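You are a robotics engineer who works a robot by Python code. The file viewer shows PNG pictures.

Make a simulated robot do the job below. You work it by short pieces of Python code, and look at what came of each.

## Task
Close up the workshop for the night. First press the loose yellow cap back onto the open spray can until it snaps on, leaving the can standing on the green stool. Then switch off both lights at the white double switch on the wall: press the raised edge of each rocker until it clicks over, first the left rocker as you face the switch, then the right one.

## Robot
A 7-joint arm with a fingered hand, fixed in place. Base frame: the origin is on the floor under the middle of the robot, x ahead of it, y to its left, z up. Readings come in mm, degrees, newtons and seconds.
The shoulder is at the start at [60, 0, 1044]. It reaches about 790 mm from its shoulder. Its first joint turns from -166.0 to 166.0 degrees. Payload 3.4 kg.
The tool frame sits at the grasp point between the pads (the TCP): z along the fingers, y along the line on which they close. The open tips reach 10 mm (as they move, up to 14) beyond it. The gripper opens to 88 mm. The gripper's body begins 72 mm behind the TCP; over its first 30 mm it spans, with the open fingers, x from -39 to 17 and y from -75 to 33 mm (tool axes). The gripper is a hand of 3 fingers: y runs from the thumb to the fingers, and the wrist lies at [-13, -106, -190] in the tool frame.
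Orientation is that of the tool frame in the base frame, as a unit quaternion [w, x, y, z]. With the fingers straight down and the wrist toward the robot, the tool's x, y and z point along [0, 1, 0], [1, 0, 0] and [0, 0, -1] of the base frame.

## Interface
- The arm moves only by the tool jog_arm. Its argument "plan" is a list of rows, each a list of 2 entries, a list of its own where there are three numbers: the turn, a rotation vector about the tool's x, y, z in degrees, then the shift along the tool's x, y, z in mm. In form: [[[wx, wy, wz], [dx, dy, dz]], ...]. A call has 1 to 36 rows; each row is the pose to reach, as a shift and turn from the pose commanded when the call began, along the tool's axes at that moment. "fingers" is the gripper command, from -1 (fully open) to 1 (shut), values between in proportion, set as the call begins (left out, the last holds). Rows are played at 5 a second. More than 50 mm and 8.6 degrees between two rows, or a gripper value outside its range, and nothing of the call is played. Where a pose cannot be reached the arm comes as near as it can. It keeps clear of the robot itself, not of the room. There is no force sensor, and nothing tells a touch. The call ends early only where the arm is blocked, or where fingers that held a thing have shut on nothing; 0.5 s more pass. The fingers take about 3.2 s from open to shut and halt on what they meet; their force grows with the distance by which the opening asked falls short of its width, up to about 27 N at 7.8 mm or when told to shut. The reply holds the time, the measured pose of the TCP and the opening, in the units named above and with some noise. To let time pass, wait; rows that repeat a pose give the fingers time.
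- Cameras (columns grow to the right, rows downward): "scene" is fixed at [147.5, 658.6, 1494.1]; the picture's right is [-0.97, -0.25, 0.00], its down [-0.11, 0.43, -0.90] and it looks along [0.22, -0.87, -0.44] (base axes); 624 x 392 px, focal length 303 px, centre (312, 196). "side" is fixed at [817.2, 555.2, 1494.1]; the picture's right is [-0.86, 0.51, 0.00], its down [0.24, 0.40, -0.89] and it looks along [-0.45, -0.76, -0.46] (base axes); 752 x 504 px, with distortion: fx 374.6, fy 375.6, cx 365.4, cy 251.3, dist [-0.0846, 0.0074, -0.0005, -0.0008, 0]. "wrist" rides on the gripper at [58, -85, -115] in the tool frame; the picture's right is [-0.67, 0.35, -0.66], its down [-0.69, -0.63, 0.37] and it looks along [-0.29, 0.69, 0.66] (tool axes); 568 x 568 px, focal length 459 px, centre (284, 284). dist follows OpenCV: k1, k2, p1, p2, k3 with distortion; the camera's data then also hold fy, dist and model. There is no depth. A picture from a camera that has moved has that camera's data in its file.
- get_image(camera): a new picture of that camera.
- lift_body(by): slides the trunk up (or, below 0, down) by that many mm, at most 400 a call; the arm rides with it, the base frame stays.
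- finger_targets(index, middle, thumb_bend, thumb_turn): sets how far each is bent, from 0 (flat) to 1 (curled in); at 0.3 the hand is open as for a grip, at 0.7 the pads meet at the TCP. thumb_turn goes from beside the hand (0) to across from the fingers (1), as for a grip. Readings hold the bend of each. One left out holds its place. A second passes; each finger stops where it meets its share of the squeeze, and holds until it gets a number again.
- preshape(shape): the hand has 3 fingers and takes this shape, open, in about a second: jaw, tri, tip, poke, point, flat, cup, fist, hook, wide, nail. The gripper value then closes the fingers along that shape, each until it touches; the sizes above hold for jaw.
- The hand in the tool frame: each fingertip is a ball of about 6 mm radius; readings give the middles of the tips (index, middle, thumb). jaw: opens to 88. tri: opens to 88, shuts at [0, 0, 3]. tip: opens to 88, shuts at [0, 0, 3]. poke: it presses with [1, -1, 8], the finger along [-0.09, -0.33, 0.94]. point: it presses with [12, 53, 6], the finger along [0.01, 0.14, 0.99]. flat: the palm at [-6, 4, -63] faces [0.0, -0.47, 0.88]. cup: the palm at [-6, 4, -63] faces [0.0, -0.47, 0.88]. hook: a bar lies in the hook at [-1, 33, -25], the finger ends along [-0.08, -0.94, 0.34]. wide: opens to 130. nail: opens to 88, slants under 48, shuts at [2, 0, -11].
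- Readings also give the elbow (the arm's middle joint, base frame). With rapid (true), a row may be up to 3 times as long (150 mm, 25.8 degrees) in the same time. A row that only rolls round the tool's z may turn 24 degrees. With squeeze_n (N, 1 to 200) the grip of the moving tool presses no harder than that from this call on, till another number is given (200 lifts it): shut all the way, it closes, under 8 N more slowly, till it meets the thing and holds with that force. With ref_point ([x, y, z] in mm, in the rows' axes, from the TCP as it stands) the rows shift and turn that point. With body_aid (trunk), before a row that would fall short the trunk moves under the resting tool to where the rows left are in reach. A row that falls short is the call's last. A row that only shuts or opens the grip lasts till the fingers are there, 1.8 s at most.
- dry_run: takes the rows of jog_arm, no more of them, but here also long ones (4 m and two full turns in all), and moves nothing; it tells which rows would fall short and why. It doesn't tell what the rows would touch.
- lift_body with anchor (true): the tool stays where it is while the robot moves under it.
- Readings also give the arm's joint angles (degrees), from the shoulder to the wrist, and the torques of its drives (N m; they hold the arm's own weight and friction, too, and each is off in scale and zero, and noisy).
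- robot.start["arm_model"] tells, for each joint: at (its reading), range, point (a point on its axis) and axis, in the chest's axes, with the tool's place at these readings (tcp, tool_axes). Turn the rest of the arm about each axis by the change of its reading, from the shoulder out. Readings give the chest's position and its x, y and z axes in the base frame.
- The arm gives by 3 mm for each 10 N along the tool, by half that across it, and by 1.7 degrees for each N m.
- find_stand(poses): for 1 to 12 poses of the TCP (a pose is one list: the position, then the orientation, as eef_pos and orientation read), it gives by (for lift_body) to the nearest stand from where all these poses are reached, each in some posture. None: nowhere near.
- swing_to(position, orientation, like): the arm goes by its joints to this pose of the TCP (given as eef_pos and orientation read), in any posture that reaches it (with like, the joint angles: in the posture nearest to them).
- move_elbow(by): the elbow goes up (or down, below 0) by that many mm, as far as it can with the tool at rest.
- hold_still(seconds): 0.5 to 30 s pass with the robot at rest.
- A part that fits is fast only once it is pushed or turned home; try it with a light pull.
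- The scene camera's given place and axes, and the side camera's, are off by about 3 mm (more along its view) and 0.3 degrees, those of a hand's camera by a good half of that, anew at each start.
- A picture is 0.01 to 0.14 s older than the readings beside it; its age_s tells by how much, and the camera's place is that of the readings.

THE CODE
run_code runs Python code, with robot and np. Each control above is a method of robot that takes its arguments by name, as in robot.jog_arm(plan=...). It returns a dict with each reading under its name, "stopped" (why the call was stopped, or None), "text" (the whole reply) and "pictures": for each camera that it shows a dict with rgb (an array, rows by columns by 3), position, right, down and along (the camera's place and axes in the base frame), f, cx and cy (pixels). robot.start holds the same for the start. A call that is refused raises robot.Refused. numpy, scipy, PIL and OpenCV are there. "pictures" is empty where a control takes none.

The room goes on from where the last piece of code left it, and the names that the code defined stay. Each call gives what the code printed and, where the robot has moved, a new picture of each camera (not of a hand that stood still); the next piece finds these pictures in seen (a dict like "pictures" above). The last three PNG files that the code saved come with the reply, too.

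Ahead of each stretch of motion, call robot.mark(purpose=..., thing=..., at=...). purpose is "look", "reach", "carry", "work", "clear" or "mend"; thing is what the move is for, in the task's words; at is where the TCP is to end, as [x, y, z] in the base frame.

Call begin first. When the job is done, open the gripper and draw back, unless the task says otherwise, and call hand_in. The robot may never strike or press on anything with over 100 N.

Request:
begin()

```text
The code runs in /workdir/runs/start0.
time_s: 0.0
eef_pos: [229.4, -158.7, 1361.0]
orientation: [0.0, 0.707, 0.707, 0.002]
finger_gap: 87.5
shape: jaw
bend: [0.3, 0.3, 0.3, 0.97]
fingertips: [[4.6, 48.5, 2.5], [-9.0, 49.8, 3.5], [0.3, -50.8, 1.3]]
joint angles: [-16.4, -21.6, -42.6, 55.2, 2.4, 107.7, -26.9]
joint torques: [0.06, 1.23, 1.3, -3.27, 0.3, -0.51, 0.02]
elbow: [-5.9, -42.8, 1296.2]
trunk travel left (down, up): [-517.0, 73.0]
chest position: [-0.6, 1.1, 1043.5]
chest axes: [[1.0, 0.0004, 0.0009], [-0.0004, 1.0, -0.0003], [-0.0009, 0.0003, 1.0]]
at 0 s; pictures: scene, wrist, side
```

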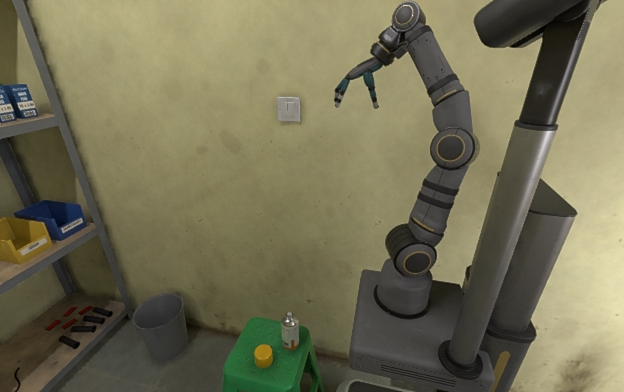

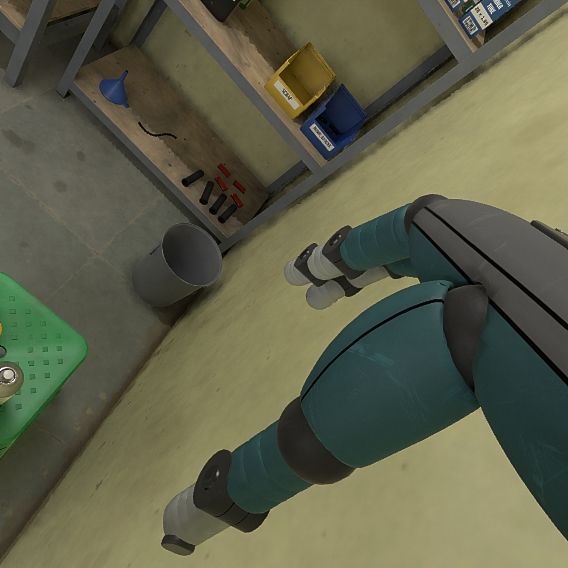

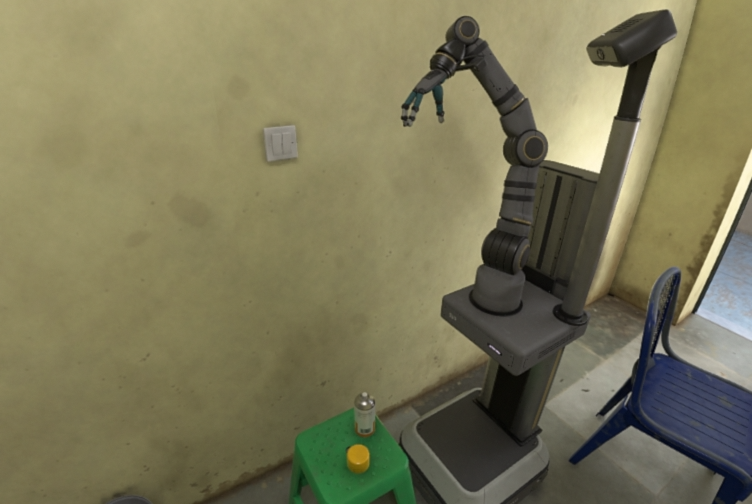

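```python
import numpy as np, cv2
from PIL import Image
s=robot.start
print(s.keys())
print(s['arm_model'])
for k,p in s['pictures'].items():
    print(k,{a:b for a,b in p.items() if a!='rgb'})
def crop(p,x0,y0,x1,y1,sc,name):
    im=Image.fromarray(np.asarray(p['rgb']).astype(np.uint8)).crop((x0,y0,x1,y1)).resize(((x1-x0)*sc,(y1-y0)*sc),Image.BICUBIC)
    im.save(name)
P=s['pictures']
crop(P['scene'],215,300,335,392,8,'a.png')
crop(P['side'],285,380,425,504,7,'b.png')
crop(P['side'],255,115,310,170,14,'c.png')
```

```text
dict_keys(['stopped', 'text', 'time_s', 'eef_pos', 'orientation', 'finger_gap', 'shape', 'bend', 'fingertips', 'joint angles', 'joint torques', 'elbow', 'trunk travel left (down, up)', 'chest position', 'chest axes', 'pictures', 'arm_model'])
{'at': [-16.45, -21.58, -42.58, 55.2, 2.38, 107.66, -26.94], 'range': [[-164.0, 164.0], [-84.0, 118.0], [-147.0, 147.0], [2.0, 147.0], [-164.0, 164.0], [-115.0, 115.0], [-172.0, 172.0]], 'point': [[60.8, -0.2, -153.2], [61.0, -0.3, 0.3], [33.5, -8.4, 73.0], [-1.6, -43.0, 251.7], [21.2, -80.1, 347.4], [125.9, -171.7, 506.4], [168.0, -171.6, 450.5]], 'axis': [[-0.0009, 0.0003, -1.0], [-0.2832, 0.9591, 0.0005], [-0.352, -0.1044, 0.9302], [0.3951, 0.8843, 0.2488], [0.4959, -0.4333, 0.7526], [0.3627, 0.8908, 0.2739], [0.6014, 0.0008, -0.799]], 'slides': [False, False, False, False, False, False, False], 'tcp': [231.7, -158.8, 316.6], 'tool_axes': [[0.0008, 1.0, 0.0016], [1.0, -0.0008, -0.0005], [-0.0005, 0.0016, -1.0]]}
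scene {'position': array([ 147.5,  658.6, 1494.1]), 'right': array([-0.9692, -0.2462,  0.    ]), 'down': array([-0.1081,  0.4255, -0.8985]), 'along': array([ 0.2212, -0.8708, -0.439 ]), 'f': 303.0, 'cx': 312.0, 'cy': 196.0, 'age_s': 0.044}
wrist {'position': array([ 143.5, -100.4, 1476.1]), 'right': array([ 0.3461, -0.6707,  0.656 ]), 'down': array([-0.6281, -0.6851, -0.369 ]), 'along': array([ 0.6969, -0.2843, -0.6584]), 'f': 458.8, 'cx': 284.0, 'cy': 284.0, 'age_s': 0.034}
side {'position': array([ 817.2,  555.2, 1494.1]), 'right': array([-0.8616,  0.5076,  0.    ]), 'down': array([ 0.2356,  0.4   , -0.8857]), 'along': array([-0.4495, -0.7631, -0.4643]), 'f': 374.6, 'cx': 365.4, 'cy': 251.3, 'fy': 375.6, 'dist': array([-0.0846,  0.0074, -0.0005, -0.0008,  0.    ]), 'model': 'radial', 'age_s': 0.048}
at 0 s; pictures: a.png, b.png, c.png
```

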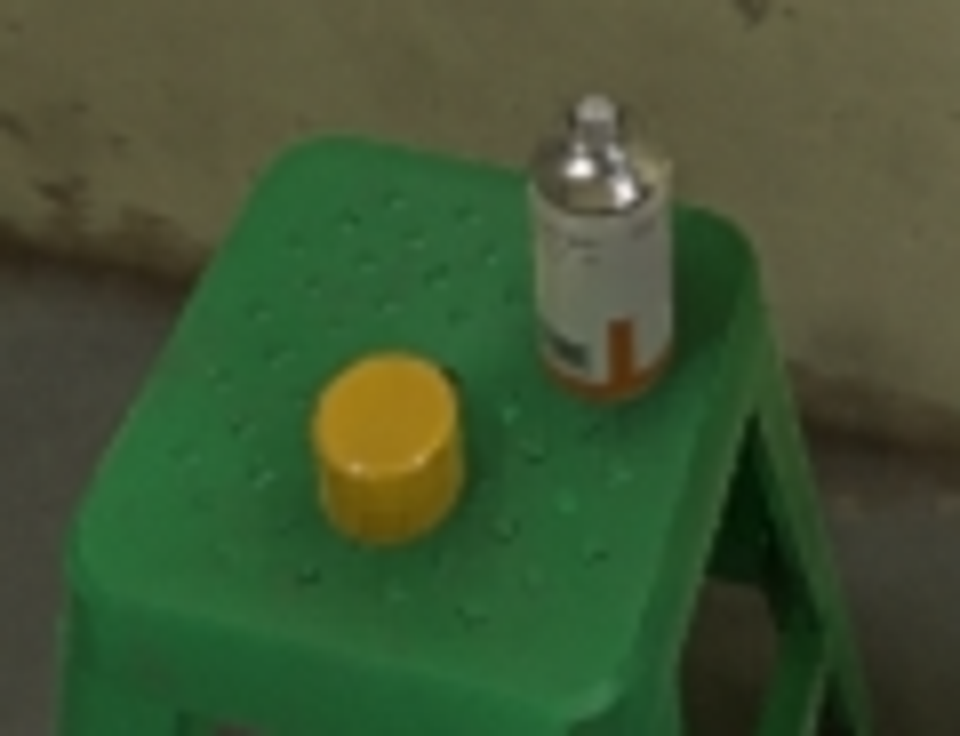

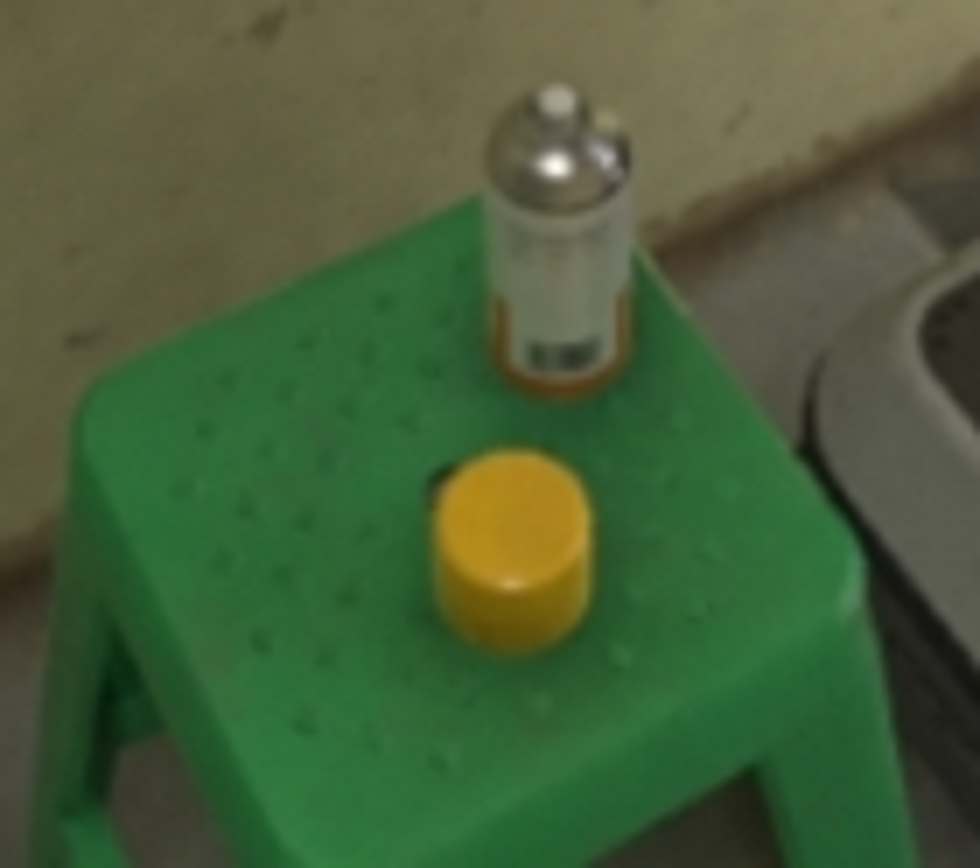

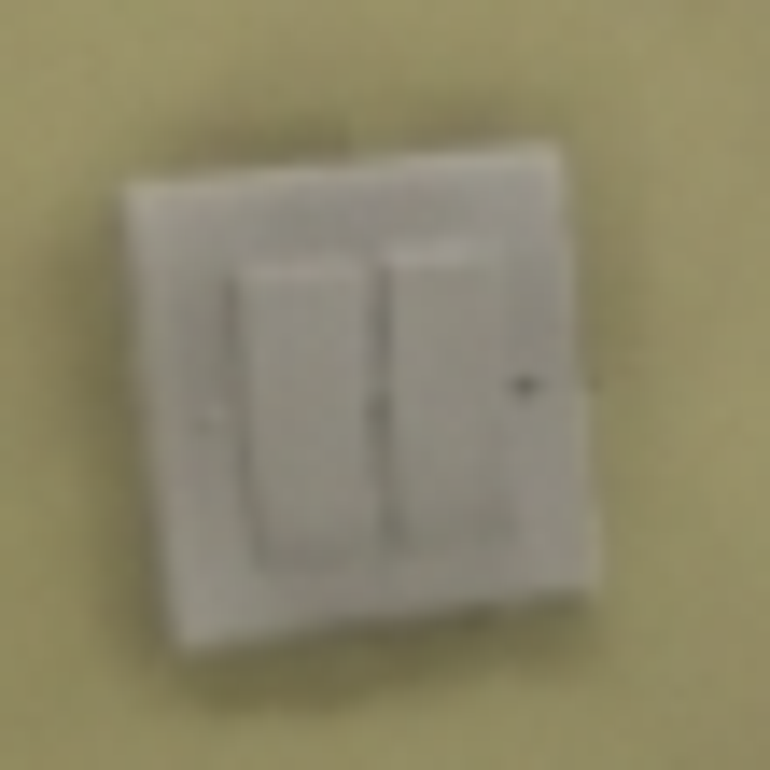

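```python
from scipy.spatial.transform import Rotation as R
from scipy.optimize import least_squares
def Rc(p):
    M=np.array([p['right'],p['down'],p['along']],float)
    u,_,vt=np.linalg.svd(M); return u@vt
def Kd(p):
    K=np.array([[p['f'],0,p['cx']],[0,p.get('fy',p['f']),p['cy']],[0,0,1.]])
    return K,np.array(p.get('dist',np.zeros(5)),float)
def ray(p,u,v):
    K,d=Kd(p)
    n=cv2.undistortPoints(np.array([[[u,v]]],float),K,d)[0,0]
    r=Rc(p).T@np.array([n[0],n[1],1]); return np.array(p['position'],float),r/np.linalg.norm(r)
def proj(p,X):
    K,d=Kd(p); X=np.atleast_2d(np.array(X,float))
    Y=(X-p['position'])@Rc(p).T
    return cv2.projectPoints(Y,np.zeros(3),np.zeros(3),K,d)[0][:,0]
def tri(*obs):
    A=np.zeros((3,3));b=np.zeros(3);rs=[ray(*o) for o in obs]
    for o,r in rs:
        M=np.eye(3)-np.outer(r,r);A+=M;b+=M@o
    X=np.linalg.solve(A,b)
    return X.round(1),[round(float(np.linalg.norm(np.cross(X-o,r))),1) for o,r in rs]
def avg(cam,n=8):
    ps=[robot.get_image(camera=cam)['pictures'][cam] for i in range(n)]
    p=dict(ps[-1]);p['rgb']=np.mean([q['rgb'] for q in ps],0)
    for k in ['position','right','down','along']: p[k]=np.mean([q[k] for q in ps],0)
    return p
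S0=avg('scene');D0=avg('side');W0=avg('wrist')
print('cap top',tri((S0,215+387/8,300+412/8),(D0,285+514/7,380+517/7)))
print('nozzle',tri((S0,215+595/8,300+108/8),(D0,285+558/7,380+98/7)))
print('nozzle',tri((S0,215+595/8,300+108/8),(D0,285+558/7,380+98/7),(W0,7.5,376)))
crop(S0,262,82,317,137,14,'a.png')
crop(D0,255,115,310,170,14,'c.png')
crop(W0,0,260,120,470,5,'b.png')
print(robot.get_image(camera='scene')['text'])
```

```text
cap top (array([502.1, -18.2, 500.6]), [0.2, 0.2])
nozzle (array([ 428. , -108.6,  616.5]), [0.8, 0.8])
nozzle (array([ 425.7, -113.5,  610.2]), [4.2, 1.0, 3.8])
taken
at 0 s; pictures: a.png, c.png, b.png
```

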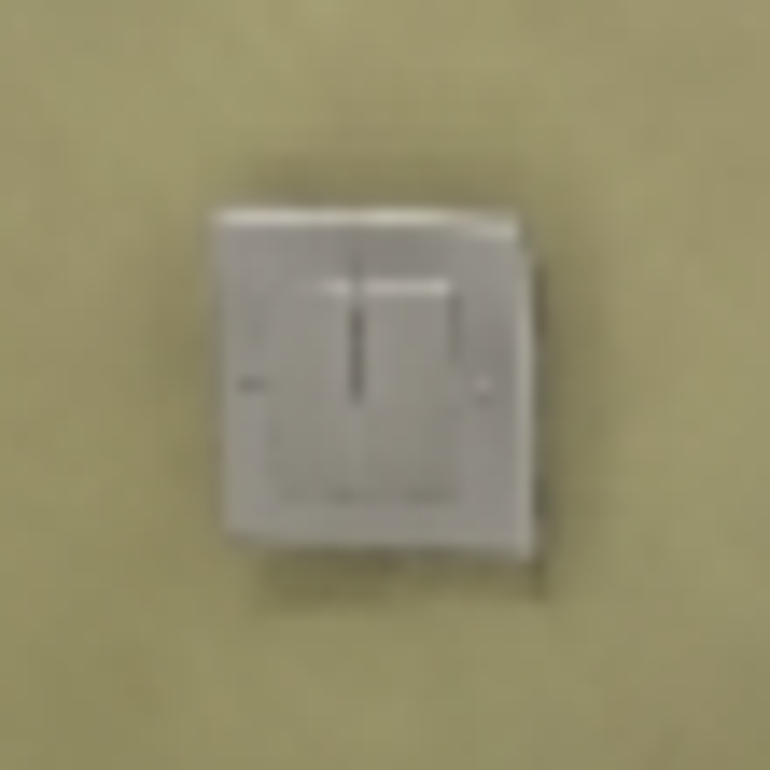

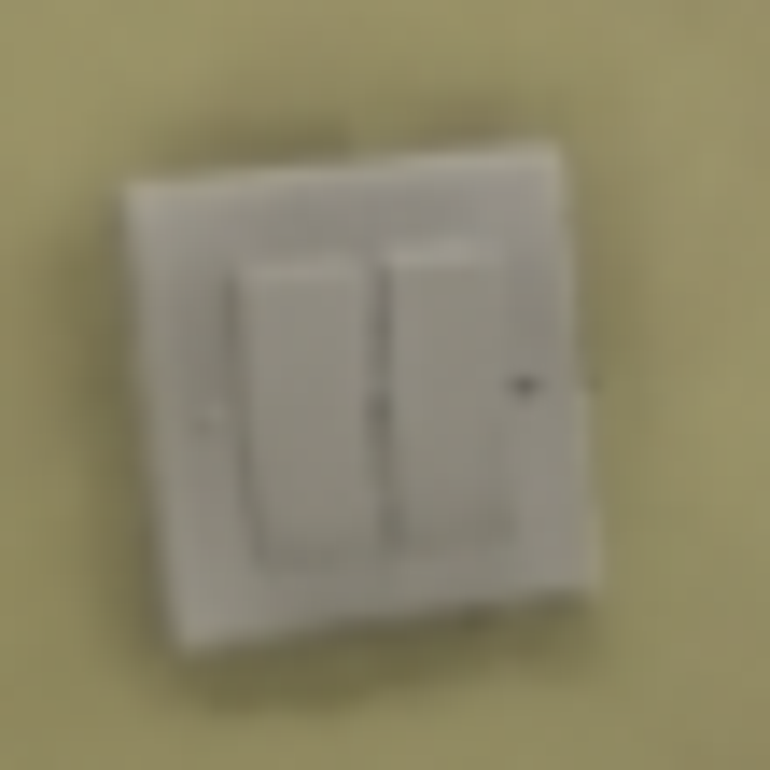

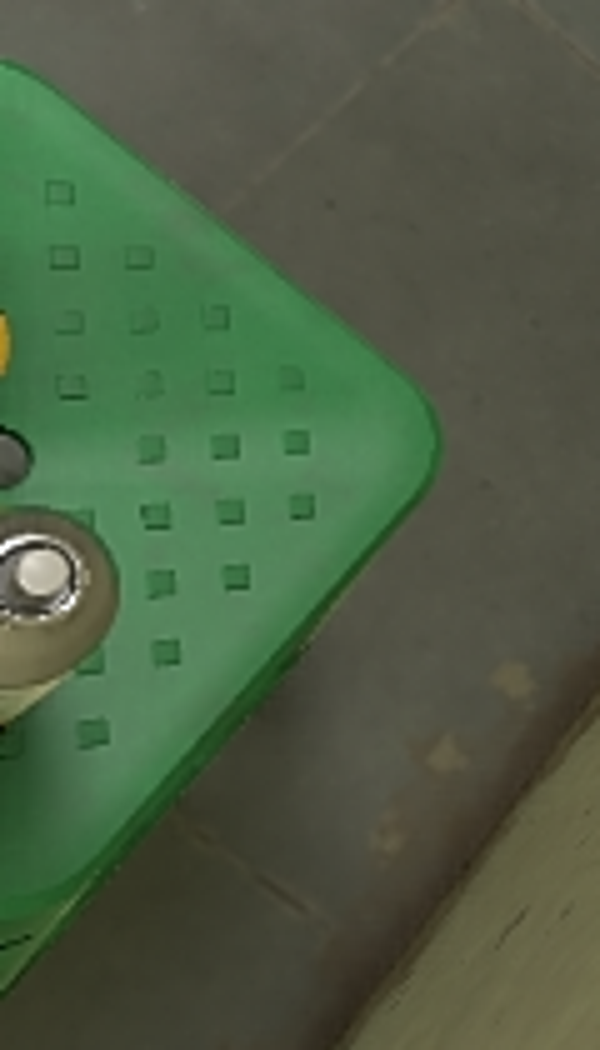

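```python
sc=lambda x,y:(S0,262+x/14,82+y/14); sd=lambda x,y:(D0,255+x/14,115+y/14)
for n,a,b in [('TL',(212,218),(125,190)),('TR',(522,228),(565,152)),('BL',(226,538),(182,652)),('BR',(528,557),(600,590)),('screwL',(252,384),(210,420)),('screwR',(484,388),(523,386)),('gap top',(357,292),(378,265))]:
    print(n,tri(sc(*a),sd(*b)))
def overlay(p,pts_list,x0,y0,x1,y1,scl,name):
    im=np.array(Image.fromarray(np.asarray(p['rgb']).astype(np.uint8)).crop((x0,y0,x1,y1)).resize(((x1-x0)*scl,(y1-y0)*scl),Image.BICUBIC))
    cols=[(255,0,0),(0,0,255),(255,0,255),(0,255,255),(255,255,255),(0,0,0)]
    for i,pts in enumerate(pts_list):
        q=(proj(p,pts)-[x0,y0])*scl
        for a in q: cv2.circle(im,(int(round(a[0])),int(round(a[1]))),1,cols[i%6],-1)
    Image.fromarray(im).save(name)
def circ(x,y,z,r,n=60):
    t=np.linspace(0,2*np.pi,n,endpoint=False);return np.c_[x+r*np.cos(t),y+r*np.sin(t),np.full(n,z)]
L=[circ(502,-18,500,33),circ(502,-18,450,33),circ(428,-109,450,32),circ(428,-109,578,32),circ(428,-109,616,7)]
overlay(S0,L,215,300,335,392,8,'a.png');overlay(D0,L,285,380,425,504,7,'b.png')
q=[0,.7071,.7071,0]
print(robot.find_stand(poses=[[502,-18,475]+q,[428,-109,680]+q,[428,-109,590]+q]))
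```

```text
TL (array([ 546.9, -406.5, 1334.9]), [0.6, 0.6])
TR (array([ 463.7, -404.5, 1335. ]), [0.1, 0.1])
BL (array([ 546.5, -404. , 1252.8]), [0.8, 0.8])
BR (array([ 463.5, -404.1, 1252.9]), [0.1, 0.1])
screwL (array([ 536.8, -402.9, 1293.9]), [0.0, 0.0])
screwR (array([ 475.1, -405.9, 1293.9]), [1.2, 1.2])
gap top (array([ 504.7, -395.3, 1319.5]), [0.2, 0.2])
{'stopped': None, 'text': 'by: -100.0', 'by': -100.0, 'pictures': {}}
at 0 s; pictures: scene, wrist, side, a.png, b.png
```

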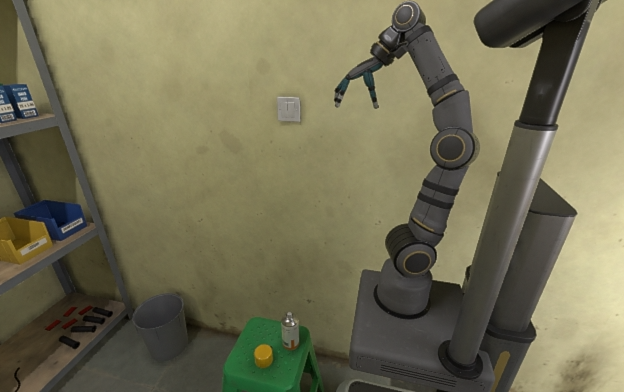

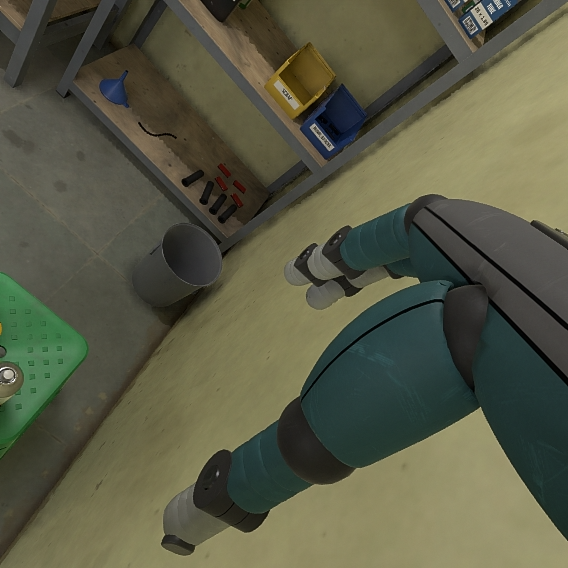

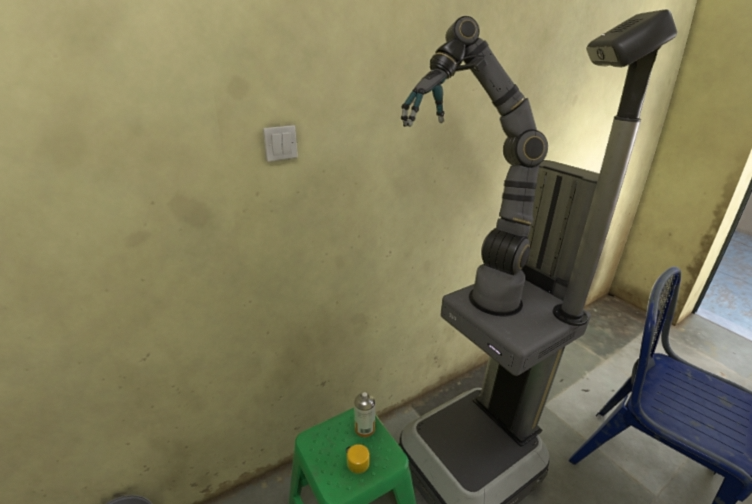

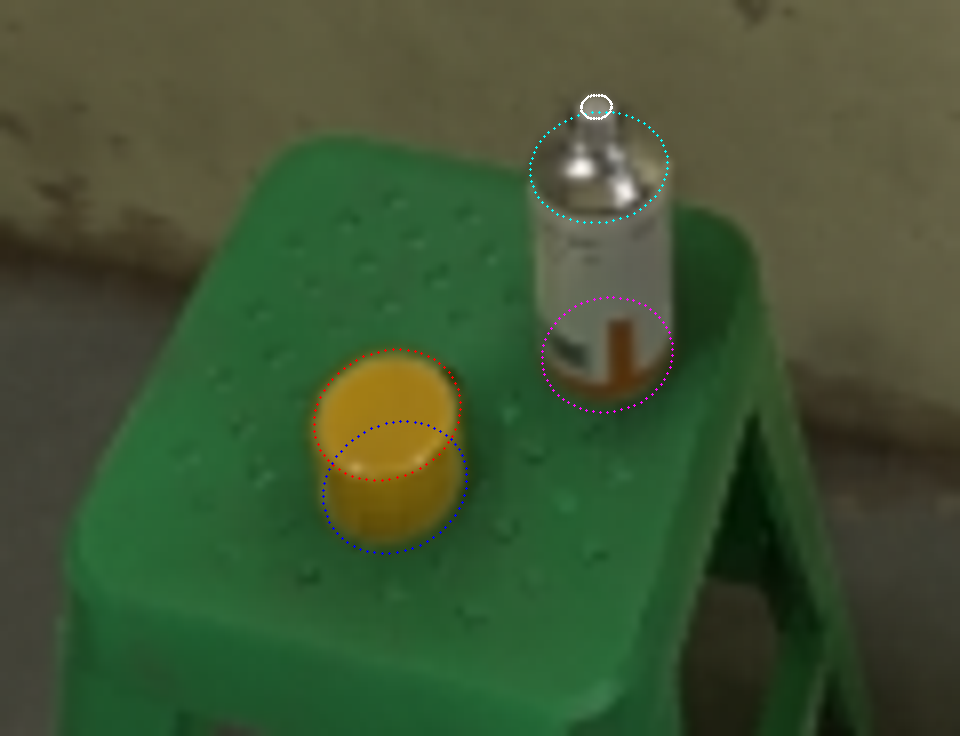

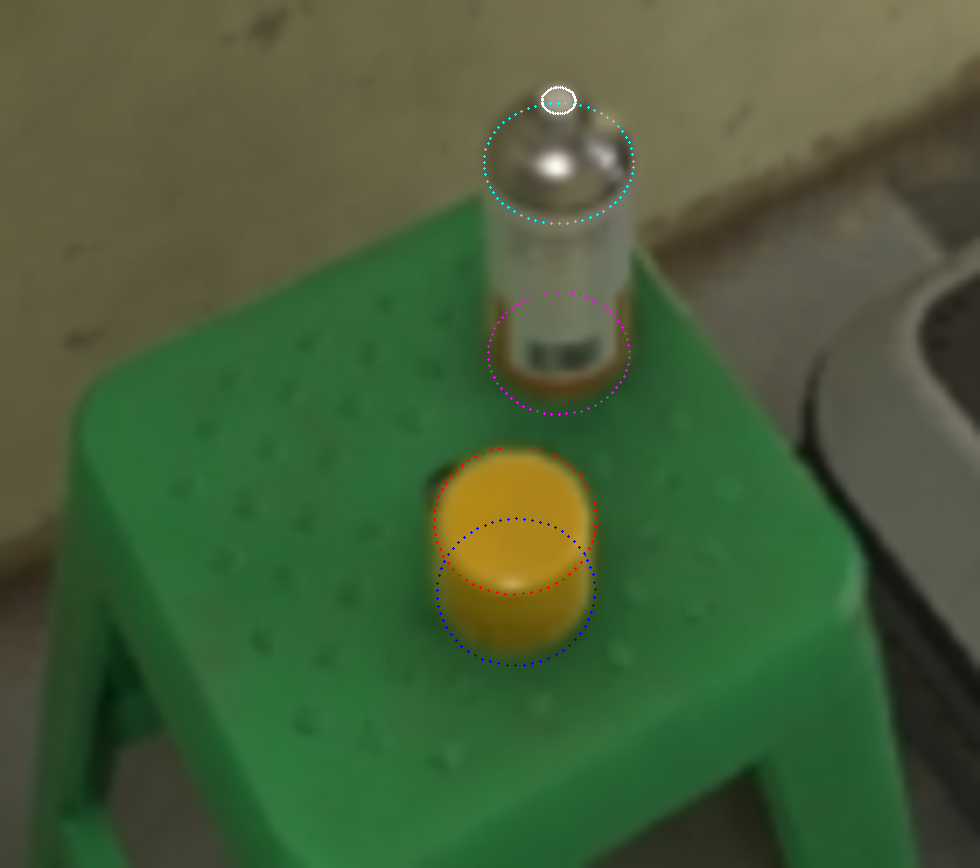

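```python
def Rq(q): return R.from_quat([q[1],q[2],q[3],q[0]])
def qR(r):
    x,y,z,w=r.as_quat(); return [float(w),float(x),float(y),float(z)]
Rdown=R.from_matrix(np.array([[0,1,0],[1,0,0],[0,0,-1]],float).T)
def Ryaw(a): return R.from_euler('z',a,degrees=True)*Rdown
am=s['arm_model']
def fk(q,chest=np.array([0,0,1043.5])):
    Rm=np.eye(3);t=np.zeros(3);pts=[]
    for i in range(7):
        p=np.array(am['point'][i]);a=np.array(am['axis'][i]);a=a/np.linalg.norm(a)
        pts.append(Rm@p+t+chest)
        Ri=R.from_rotvec(a*np.radians(q[i]-am['at'][i])).as_matrix()
        t=t+Rm@(p-Ri@p);Rm=Rm@Ri
    return Rm@np.array(am['tcp'])+t+chest,R.from_matrix(Rm@np.array(am['tool_axes']).T),np.array(pts)
rng=np.array(am['range'])
def ik(p,r,q0,cz,w=0.02):
    ch=np.array([0,0,cz])
    def f(q):
        a,b,_=fk(q,ch);return np.r_[a-p,np.degrees((b*r.inv()).as_rotvec())*5,w*(q-q0)]
    o=least_squares(f,np.clip(q0,rng[:,0]+1,rng[:,1]-1),bounds=(rng[:,0],rng[:,1]))
    return o.x,np.linalg.norm(o.fun[:6])
Rsw=R.from_euler('x',-90,degrees=True)*Rdown
for dz in [0,100,150,200,300]:
    print('dz',dz)
    for p,r in [([502,-18,478],Ryaw(-25)),([428,-109,670],Ryaw(-25)),([428,-109,600],Ryaw(-25)),([518,-395,1312],Rsw)]:
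        q,e=ik(np.array(p,float),r,np.array([0,60,0,80,0,30,0.]),1043.5-dz)
        print(p,q.round(0),round(e,1),fk(q,np.array([0,0,1043.5-dz]))[2][3].round())
print(robot.find_stand(poses=[[502,-18,475]+qR(Ryaw(-25)),[428,-109,680]+qR(Ryaw(-25)),[428,-109,590]+qR(Ryaw(-25))]))
print(robot.find_stand(poses=[[502,-18,475]+qR(Ryaw(-25)),[428,-109,680]+qR(Ryaw(-25)),[428,-109,590]+qR(Ryaw(-25)),[518,-400,1312]+qR(Rsw)]))
# wrist camera in tool frame
r0=Rq(s['orientation']);p0=np.array(s['eef_pos'])
Wt={'position':np.array([58,-85,-115.])}
for k in ['right','down','along']: Wt[k]=r0.inv().apply(W0[k])
print(Wt, r0.inv().apply(W0['position']-p0))
def wcam(p,r):
    c={k:r.apply(Wt[k]) for k in Wt};c['position']=c['position']+p;c.update(f=458.8,cx=284,cy=284);return c
for p in [[400,-60,800],[430,-50,750],[450,-40,700],[470,-30,650],[490,-22,600],[502,-18,550],[502,-18,480],[428,-109,680],[428,-109,610]]:
    c=wcam(np.array(p),Ryaw(-25));print(p,proj(c,[[502,-18,500],[428,-109,616],[428,-109,585],[428,-109,458]]).round().tolist())
```

```text
dz 0
[502, -18, 478] [-11. 100.  -9.  70.  36. -24.   3.] 0.0 [308.  43. 965.]
[428, -109, 670] [  8.  54.  -7. 124.   6. -34.   9.] 0.0 [ 289.  -38. 1168.]
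[428, -109, 600] [  9.  70.  -6. 113.   7. -39.   9.] 0.0 [ 314.  -44. 1100.]
[518, -395, 1312] [-17.  25. -66.  76. -43.   8. -25.] 0.0 [ 187.    5. 1274.]
dz 100
[502, -18, 478] [-13.  78. -10.  95.  29. -25.   9.] 0.0 [317.  54. 966.]
[428, -109, 670] [  6.  31. -10. 134.   6. -21.   6.] 0.0 [ 222.  -23. 1150.]
[428, -109, 600] [  8.  47.  -7. 128.   6. -31.   8.] 0.0 [ 273.  -34. 1095.]
[518, -395, 1312] [ 19.  24. -20.  43. -31.  30. -54.] 0.0 [ 186.  -57. 1168.]
dz 150
[502, -18, 478] [-15.  67. -12. 104.  28. -23.   9.] 0.0 [307.  58. 963.]
[428, -109, 670] [  1.  20. -15. 137.   9. -12.   2.] 0.0 [ 179.  -12. 1128.]
[428, -109, 600] [  7.  36.  -9. 133.   6. -24.   6.] 0.0 [ 238.  -26. 1086.]
[518, -395, 1312] [ 28.  36. -16.  14. -18.  43. -68.] 14.6 [ 217.  -92. 1084.]
dz 200
[502, -18, 478] [-18.  57. -15. 111.  28. -20.   9.] 0.0 [290.  63. 956.]
[428, -109, 670] [-20.  10. -36. 137.  10.  -2.   1.] 0.0 [ 138.    6. 1095.]
[428, -109, 600] [  4.  24. -12. 136.   8. -16.   4.] 0.0 [ 197.  -16. 1068.]
[518, -395, 1312] [ 28.  34. -16.  14. -15.  42. -71.] 46.1 [ 208.  -89. 1042.]
dz 300
[502, -18, 478] [-30.  40. -29. 120.  24.  -7.  12.] 0.0 [234.  80. 924.]
[428, -109, 670] [ 15.  -8.  -1. 132. -17.  20.  23.] 0.0 [ 6.100e+01 -1.000e+00  1.006e+03]
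[428, -109, 600] [-10.   3. -26. 136. -45.   6.  52.] 0.1 [ 108.   -8. 1002.]
[518, -395, 1312] [ 28.  29. -21.  14.  -7.  39. -76.] 113.1 [194. -84. 955.]
{'stopped': None, 'text': 'by: -100.0', 'by': -100.0, 'pictures': {}}
{'stopped': None, 'text': 'by: 0.0', 'by': 0.0, 'pictures': {}}
{'position': array([  58.,  -85., -115.]), 'right': array([-0.66884298,  0.34795702, -0.65691299]), 'down': array([-0.68613859, -0.62913859,  0.36528221]), 'along': array([-0.28616416,  0.69503584,  0.65956191])} [  58.62571026  -85.57428974 -115.17715499]
[400, -60, 800] [[2.0, 327.0], [152.0, 414.0], [132.0, 421.0], [71.0, 445.0]]
[430, -50, 750] [[20.0, 347.0], [198.0, 453.0], [172.0, 459.0], [95.0, 477.0]]
[450, -40, 700] [[48.0, 359.0], [262.0, 485.0], [227.0, 489.0], [128.0, 501.0]]
[470, -30, 650] [[83.0, 375.0], [351.0, 529.0], [301.0, 530.0], [169.0, 532.0]]
[490, -22, 600] [[128.0, 394.0], [479.0, 595.0], [404.0, 588.0], [219.0, 572.0]]
[502, -18, 550] [[184.0, 400.0], [673.0, 665.0], [550.0, 647.0], [281.0, 606.0]]
[502, -18, 480] [[304.0, 354.0], [1197.0, 744.0], [902.0, 700.0], [398.0, 624.0]]
[428, -109, 680] [[-57.0, 281.0], [167.0, 406.0], [135.0, 419.0], [48.0, 452.0]]
[428, -109, 610] [[-32.0, 224.0], [274.0, 365.0], [220.0, 386.0], [89.0, 437.0]]
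at 0 s; pictures: scene, wrist, side
```

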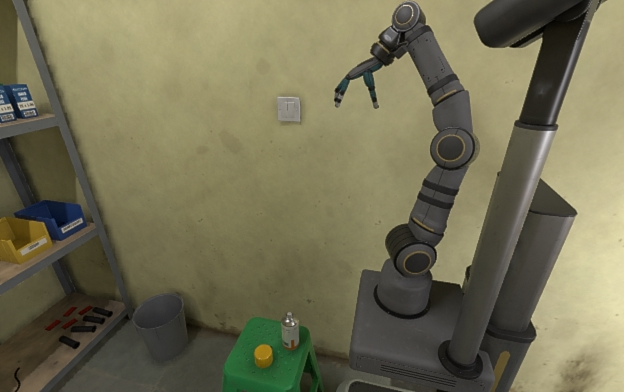

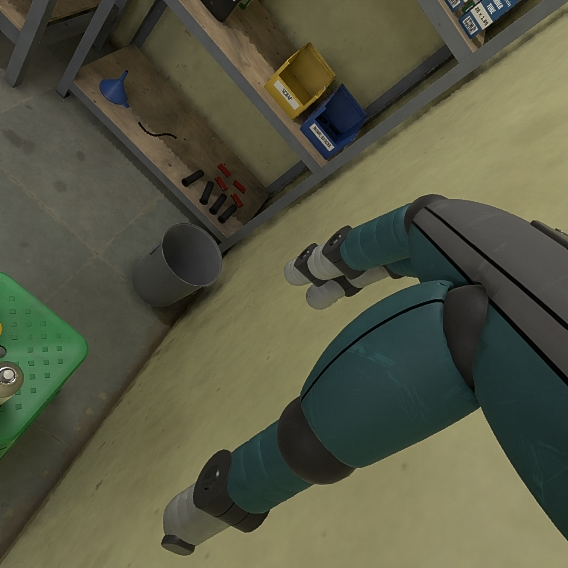

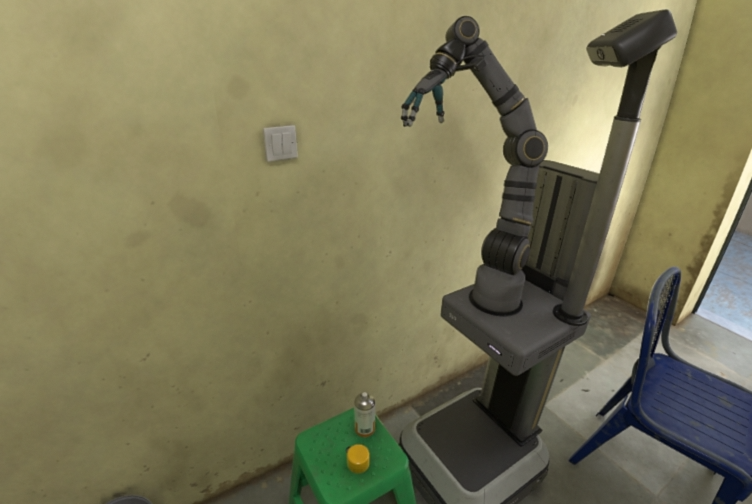

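```python
from scipy.interpolate import CubicSpline, PchipInterpolator
from scipy.spatial.transform import Slerp
cmd={'p':np.array(s['eef_pos'],float),'r':Rq(s['orientation'])}
def rows_of(poses):
    return [[np.degrees((cmd['r'].inv()*r).as_rotvec()).round(3).tolist(),cmd['r'].inv().apply(np.array(p)-cmd['p']).round(2).tolist()] for p,r in poses]
def path(wps,r1=None,step=42,dstep=7,n=None,ease=True,rfrac=1.0):
    pts=np.array([cmd['p']]+[np.array(w,float) for w in wps]);r1=r1 or cmd['r']
    d=np.r_[0,np.cumsum(np.linalg.norm(np.diff(pts,axis=0),axis=1)+1e-6)]
    cs=CubicSpline(d,pts,bc_type='natural');u=np.linspace(0,d[-1],500);Q=cs(u)
    L=np.r_[0,np.cumsum(np.linalg.norm(np.diff(Q,axis=0),axis=1))]
    ang=np.degrees((cmd['r'].inv()*r1).magnitude())
    k=1.25 if ease else 1
    n=n or int(max(1,np.ceil(k*L[-1]/step),np.ceil(k*ang/dstep/rfrac)))
    t=np.arange(1,n+1)/n
    if ease:
        a=.2;t=np.where(t<a,t*t/(2*a*(1-a)),np.where(t>1-a,1-(1-t)**2/(2*a*(1-a)),(t-a/2)/(1-a)))
    sl=Slerp([0,1],R.concatenate([cmd['r'],r1]))
    return [(cs(np.interp(x*L[-1],L,u)),sl(min(1,max(0,x/rfrac)))) for x in t]
log=[]
def go(poses,**kw):
    o=robot.jog_arm(plan=rows_of(poses),**kw)
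    cmd['p']=np.array(poses[-1][0],float);cmd['r']=poses[-1][1]
    print(o['text']);print('cmd',cmd['p'].round(1),'err',(np.array(o['eef_pos'])-cmd['p']).round(1),np.degrees((Rq(o['orientation'])*cmd['r'].inv()).as_rotvec()).round(2),'stopped',o['stopped'])
    log.append(o);return o
def path_(wps,r1=None,**kw): return path(wps,r1,**kw)
import inspect
def path(wps,r1=None,step=42,dstep=7,n=None,ease=True,rfrac=1.0):
    pts=np.array([cmd['p']]+[np.array(w,float) for w in wps])
    if r1 is None: r1=cmd['r']
    d=np.r_[0,np.cumsum(np.linalg.norm(np.diff(pts,axis=0),axis=1)+1e-6)]
    cs=CubicSpline(d,pts,bc_type='natural');u=np.linspace(0,d[-1],500);Q=cs(u)
    L=np.r_[0,np.cumsum(np.linalg.norm(np.diff(Q,axis=0),axis=1)+1e-9)]
    ang=np.degrees((cmd['r'].inv()*r1).magnitude())
    k=1.25 if ease else 1
    n=n or int(max(1,np.ceil(k*L[-1]/step),np.ceil(k*ang/dstep/rfrac)))
    t=np.arange(1,n+1)/n
    if ease:
        a=.2;t=np.where(t<a,t*t/(2*a*(1-a)),np.where(t>1-a,1-(1-t)**2/(2*a*(1-a)),(t-a/2)/(1-a)))
    sl=Slerp([0,1],R.concatenate([cmd['r'],r1]))
    return [(cs(np.interp(x*L[-1],L,u)),sl(min(1,max(0,x/rfrac)))) for x in t]
RG=Ryaw(-20)
pp=path([[385,-90,1080],[458,-36,700]],RG)
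print(len(pp))
q=np.array(s['joint angles'])
for p,r in pp:
    q,e=ik(p,r,q,1043.5);print(p.round(),q.round(),round(e,1))
print(robot.dry_run(plan=rows_of(pp+[([502,-18,550],RG),([502,-18,478],RG),([490,-30,660],RG),([428,-109,670],RG),([428,-109,590],RG)]))['text'])
```

```text
22
[ 232. -158. 1357.] [-15. -23. -41.  57.   2. 107. -26.] 0.0
[ 239. -155. 1346.] [-13. -25. -37.  63.   0. 103. -25.] 0.0
[ 252. -149. 1327.] [-11. -28. -33.  71.  -1.  98. -23.] 0.0
[ 269. -142. 1300.] [ -9. -31. -30.  80.  -3.  91. -20.] 0.0
[ 290. -133. 1267.] [ -8. -33. -27.  90.  -4.  83. -17.] 0.0
[ 310. -125. 1232.] [ -7. -34. -25.  99.  -5.  75. -15.] 0.0
[ 330. -116. 1198.] [ -6. -34. -23. 107.  -5.  68. -12.] 0.0
[ 349. -107. 1162.] [ -5. -33. -22. 113.  -6.  60.  -9.] 0.0
[ 366.  -99. 1126.] [ -5. -31. -21. 119.  -6.  53.  -7.] 0.0
[ 382.  -92. 1089.] [ -5. -28. -20. 125.  -7.  45.  -4.] 0.0
[ 395.  -85. 1051.] [ -4. -24. -19. 129.  -7.  37.  -1.] 0.0
[ 407.  -78. 1012.] [ -4. -19. -18. 133.  -7.  28.   2.] 0.0
[417. -72. 973.] [ -3. -13. -16. 136.  -8.  20.   6.] 0.0
[426. -66. 933.] [ -2.  -5. -13. 137. -12.  11.  12.] 0.0
[433. -60. 894.] [-23.   3. -33. 138. -28.   3.  32.] 0.1
[439. -55. 853.] [-28.  14. -37. 137. -22.  -6.  33.] 0.0
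[445. -50. 813.] [-28.  25. -35. 135. -17. -14.  35.] 0.0
[450. -45. 774.] [-28.  36. -33. 132. -13. -19.  37.] 0.0
[453. -41. 741.] [-28.  44. -31. 129.  -9. -23.  39.] 0.0
[456. -38. 718.] [-28.  50. -29. 126.  -6. -25.  40.] 0.0
[458. -37. 705.] [-28.  53. -29. 125.  -4. -26.  40.] 0.0
[458. -36. 700.] [-28.  54. -29. 124.  -4. -26.  41.] 0.0
every row is in reach
fingertips at the last pose, as now bent (base frame): [[475.0, -122.0, 587.0], [471.0, -136.0, 586.0], [380.0, -93.0, 588.0]]
at 0 s; pictures: scene, wrist, side
```

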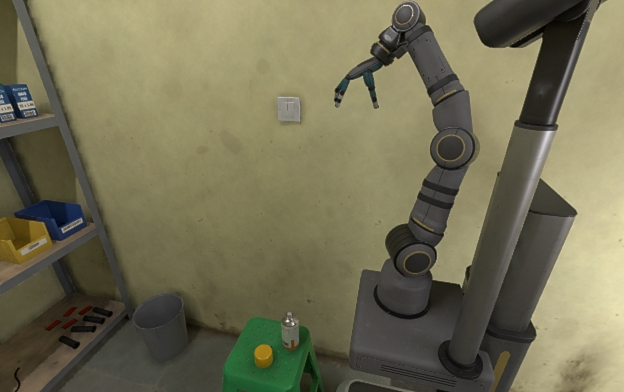

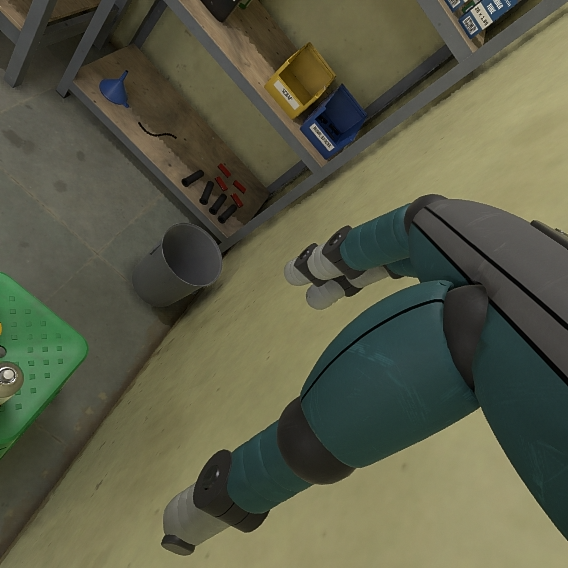

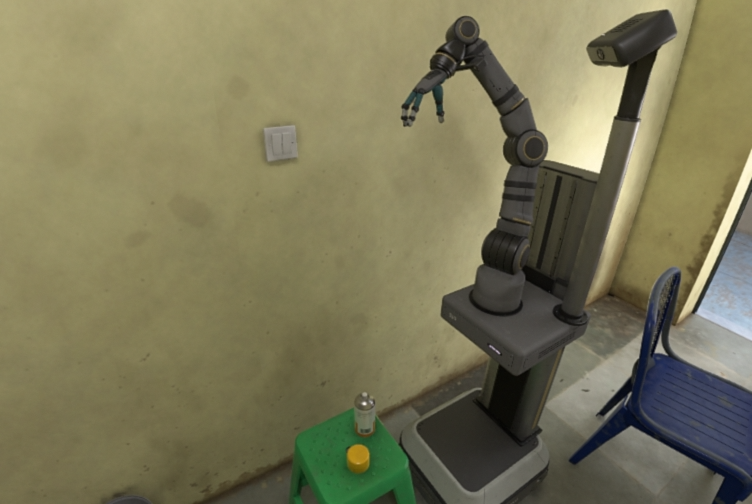

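```python
for p in [[440,-55,730],[435,-50,720],[440,-60,720]]:
    c=wcam(np.array(p),RG);print(p,proj(c,[[502,-18,500],[428,-109,616],[428,-109,585],[428,-109,458]]).round().tolist())
pp=path([[378,-100,1080],[438,-58,730]],RG)
t=robot.dry_run(plan=rows_of(pp))['text'];print(t)
if t.startswith('every row'):
    robot.mark(purpose='reach',thing='yellow cap',at=[502,-18,482])
    o=go(pp,fingers=-1)
    W1=avg('wrist',4);crop(W1,0,260,300,568,3,'a.png')
```

```text
[440, -55, 730] [[25.0, 349.0], [204.0, 475.0], [176.0, 480.0], [93.0, 494.0]]
[435, -50, 720] [[40.0, 341.0], [224.0, 466.0], [194.0, 471.0], [106.0, 487.0]]
[440, -60, 720] [[22.0, 342.0], [207.0, 471.0], [177.0, 477.0], [91.0, 492.0]]
every row is in reach
fingertips at the last pose, as now bent (base frame): [[485.0, -71.0, 727.0], [481.0, -84.0, 726.0], [391.0, -42.0, 728.0]]
time_s: 5.9
eef_pos: [437.3, -59.4, 730.2]
orientation: [0.0, 0.818, 0.575, 0.001]
finger_gap: 87.6
shape: jaw
bend: [0.3, 0.3, 0.3, 0.97]
fingertips: [[4.6, 48.5, 2.5], [-9.0, 49.8, 3.5], [0.3, -50.8, 1.3]]
joint angles: [-35.3, 51.8, -39.9, 131.0, -19.1, -29.3, 56.1]
joint torques: [0.36, -11.76, -2.81, -1.24, 0.17, -0.28, 0.01]
elbow: [253.4, 110.6, 1184.2]
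joints allow a turn about the tool's z of: [200.0, -350.0]
trunk travel left (down, up): [-517.0, 73.0]
chest position: [0.3, 0.9, 1044.0]
chest axes: [[1.0, 0.0, 0.0002], [0.0, 1.0, -0.0007], [-0.0002, 0.0007, 1.0]]
cmd [438. -58. 730.] err [-0.7 -1.4  0.2] [ 0.07 -0.09  0.21] stopped None
at 6 s; pictures: scene, wrist, side, a.png
```

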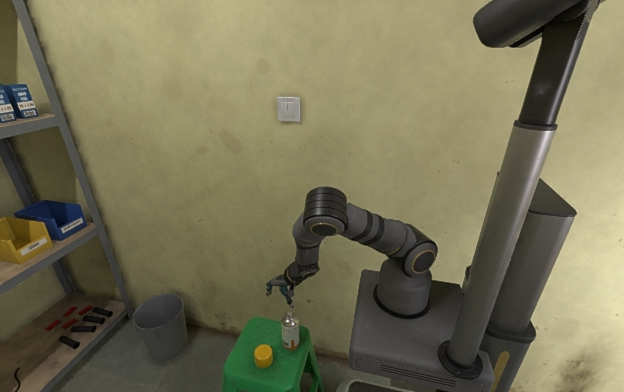

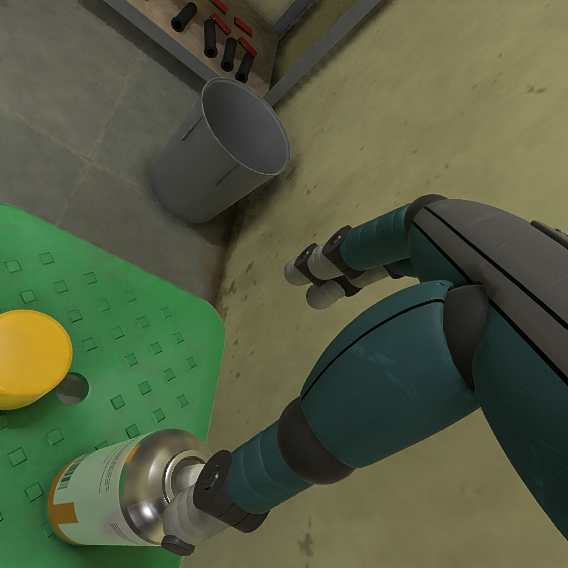

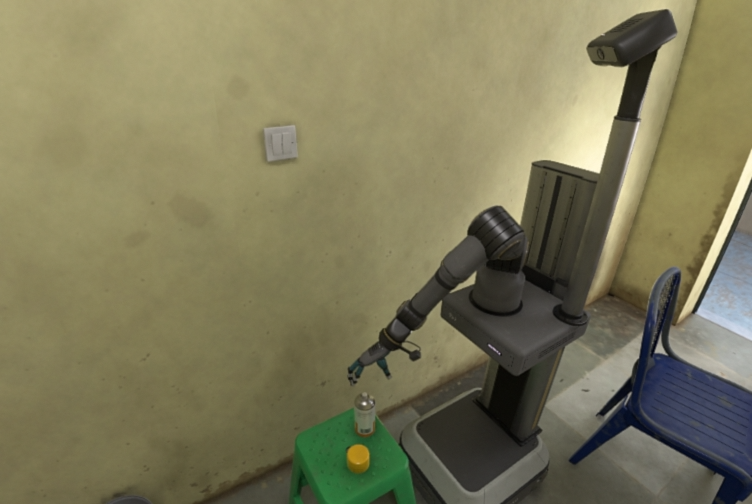

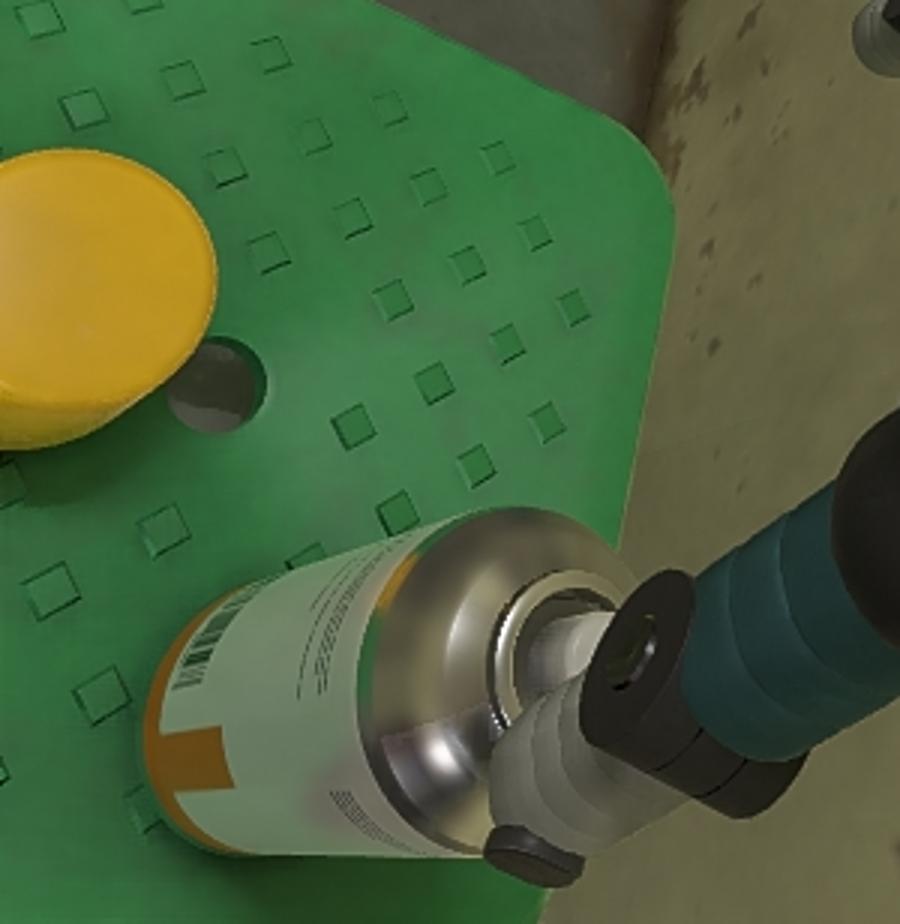

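```python
L=[circ(502,-18,500,32.5),circ(502,-18,457,32.5),circ(427,-110,457,32.5),circ(427,-110,582,32.5),circ(427,-110,614,7)]
overlay(W1,L,0,260,300,568,3,'a.png')
# stud correspondences wrist0 / wrist1
w0=lambda x,y:(W0,x/5,260+y/5); w1=lambda x,y:(W1,x/3,260+y/3)
for a,b in [((291,378),(497,158)),((296,442),(535,233)),((302,507),(574,306)),((236,577),(547,422)),((166,652),(476,466)),((151,449),(393,299))]:
    print(tri(w0(*a),w1(*b)))
def onz(p,u,v,z):
    o,r=ray(p,u,v);return o+r*(z-o[2])/r[2]
print('W0 studs');
for a in [(60,192),(64,257),(139,258),(69,322),(145,320),(216,317),(71,386),(150,384),(220,382),(291,378),(151,449),(225,446),(296,442),(156,515),(230,511),(302,507),(160,583),(236,577),(166,652),(93,733),(3,458)]: print(a,onz(*w0(*a),457).round(1))
print('W1')
for b in [(40,18),(84,108),(182,80),(270,54),(224,167),(311,136),(390,109),(268,253),(352,218),(428,186),(497,158),(393,299),(467,265),(535,233),(353,426),(434,383),(507,344),(574,306),(398,513),(476,466),(547,422),(217,385)]: print(b,onz(*w1(*b),457).round(1))
```

```text
(array([ 599.9, -132.2,  449. ]), [1.3, 1.3])
(array([ 579.3, -152.2,  449.6]), [1.1, 1.1])
(array([ 559.6, -172.5,  449.4]), [0.6, 0.6])
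(array([ 519.1, -171.8,  450.8]), [0.9, 0.9])
(array([ 507.6, -176.2,  393. ]), [8.0, 8.0])
(array([ 538.6, -111.5,  452.1]), [0.8, 0.8])
W0 studs
(60, 192) [597.8 -12.  457. ]
(64, 257) [577.4 -32.4 457. ]
(139, 258) [597.  -52.7 457. ]
(69, 322) [557.6 -52.8 457. ]
(145, 320) [577.9 -72.6 457. ]
(216, 317) [598.  -91.7 457. ]
(71, 386) [537.8 -71.7 457. ]
(150, 384) [558.2 -92.6 457. ]
(220, 382) [ 577.1 -111.8  457. ]
(291, 378) [ 597.8 -131.6  457. ]
(151, 449) [ 537.5 -111.4  457. ]
(225, 446) [ 557.3 -131.7  457. ]
(296, 442) [ 577.3 -151.6  457. ]
(156, 515) [ 517.9 -131.2  457. ]
(230, 511) [ 537.4 -151.4  457. ]
(302, 507) [ 557.1 -171.9  457. ]
(160, 583) [ 497.8 -150.9  457. ]
(236, 577) [ 517.8 -171.4  457. ]
(166, 652) [ 478.1 -171.2  457. ]
(93, 733) [ 438.4 -171.6  457. ]
(3, 458) [499.5 -73.9 457. ]
W1
(40, 18) [575.1   7.7 457. ]
(84, 108) [555.5 -11.8 457. ]
(182, 80) [574.8 -31.5 457. ]
(270, 54) [594.4 -51.  457. ]
(224, 167) [554.8 -51.  457. ]
(311, 136) [574.6 -70.7 457. ]
(390, 109) [594.2 -90.6 457. ]
(268, 253) [535.4 -70.9 457. ]
(352, 218) [555.  -90.3 457. ]
(428, 186) [ 574.7 -109.7  457. ]
(497, 158) [ 594.  -129.2  457. ]
(393, 299) [ 535.8 -109.7  457. ]
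(467, 265) [ 554.8 -129.2  457. ]
(535, 233) [ 574.3 -148.9  457. ]
(353, 426) [ 496.3 -109.6  457. ]
(434, 383) [ 515.7 -129.3  457. ]
(507, 344) [ 535.2 -149.   457. ]
(574, 306) [ 555.5 -168.7  457. ]
(398, 513) [ 477.  -129.5  457. ]
(476, 466) [ 496.2 -149.   457. ]
(547, 422) [ 515.9 -168.6  457. ]
(217, 385) [495.6 -70.4 457. ]
at 6 s; pictures: a.png
```

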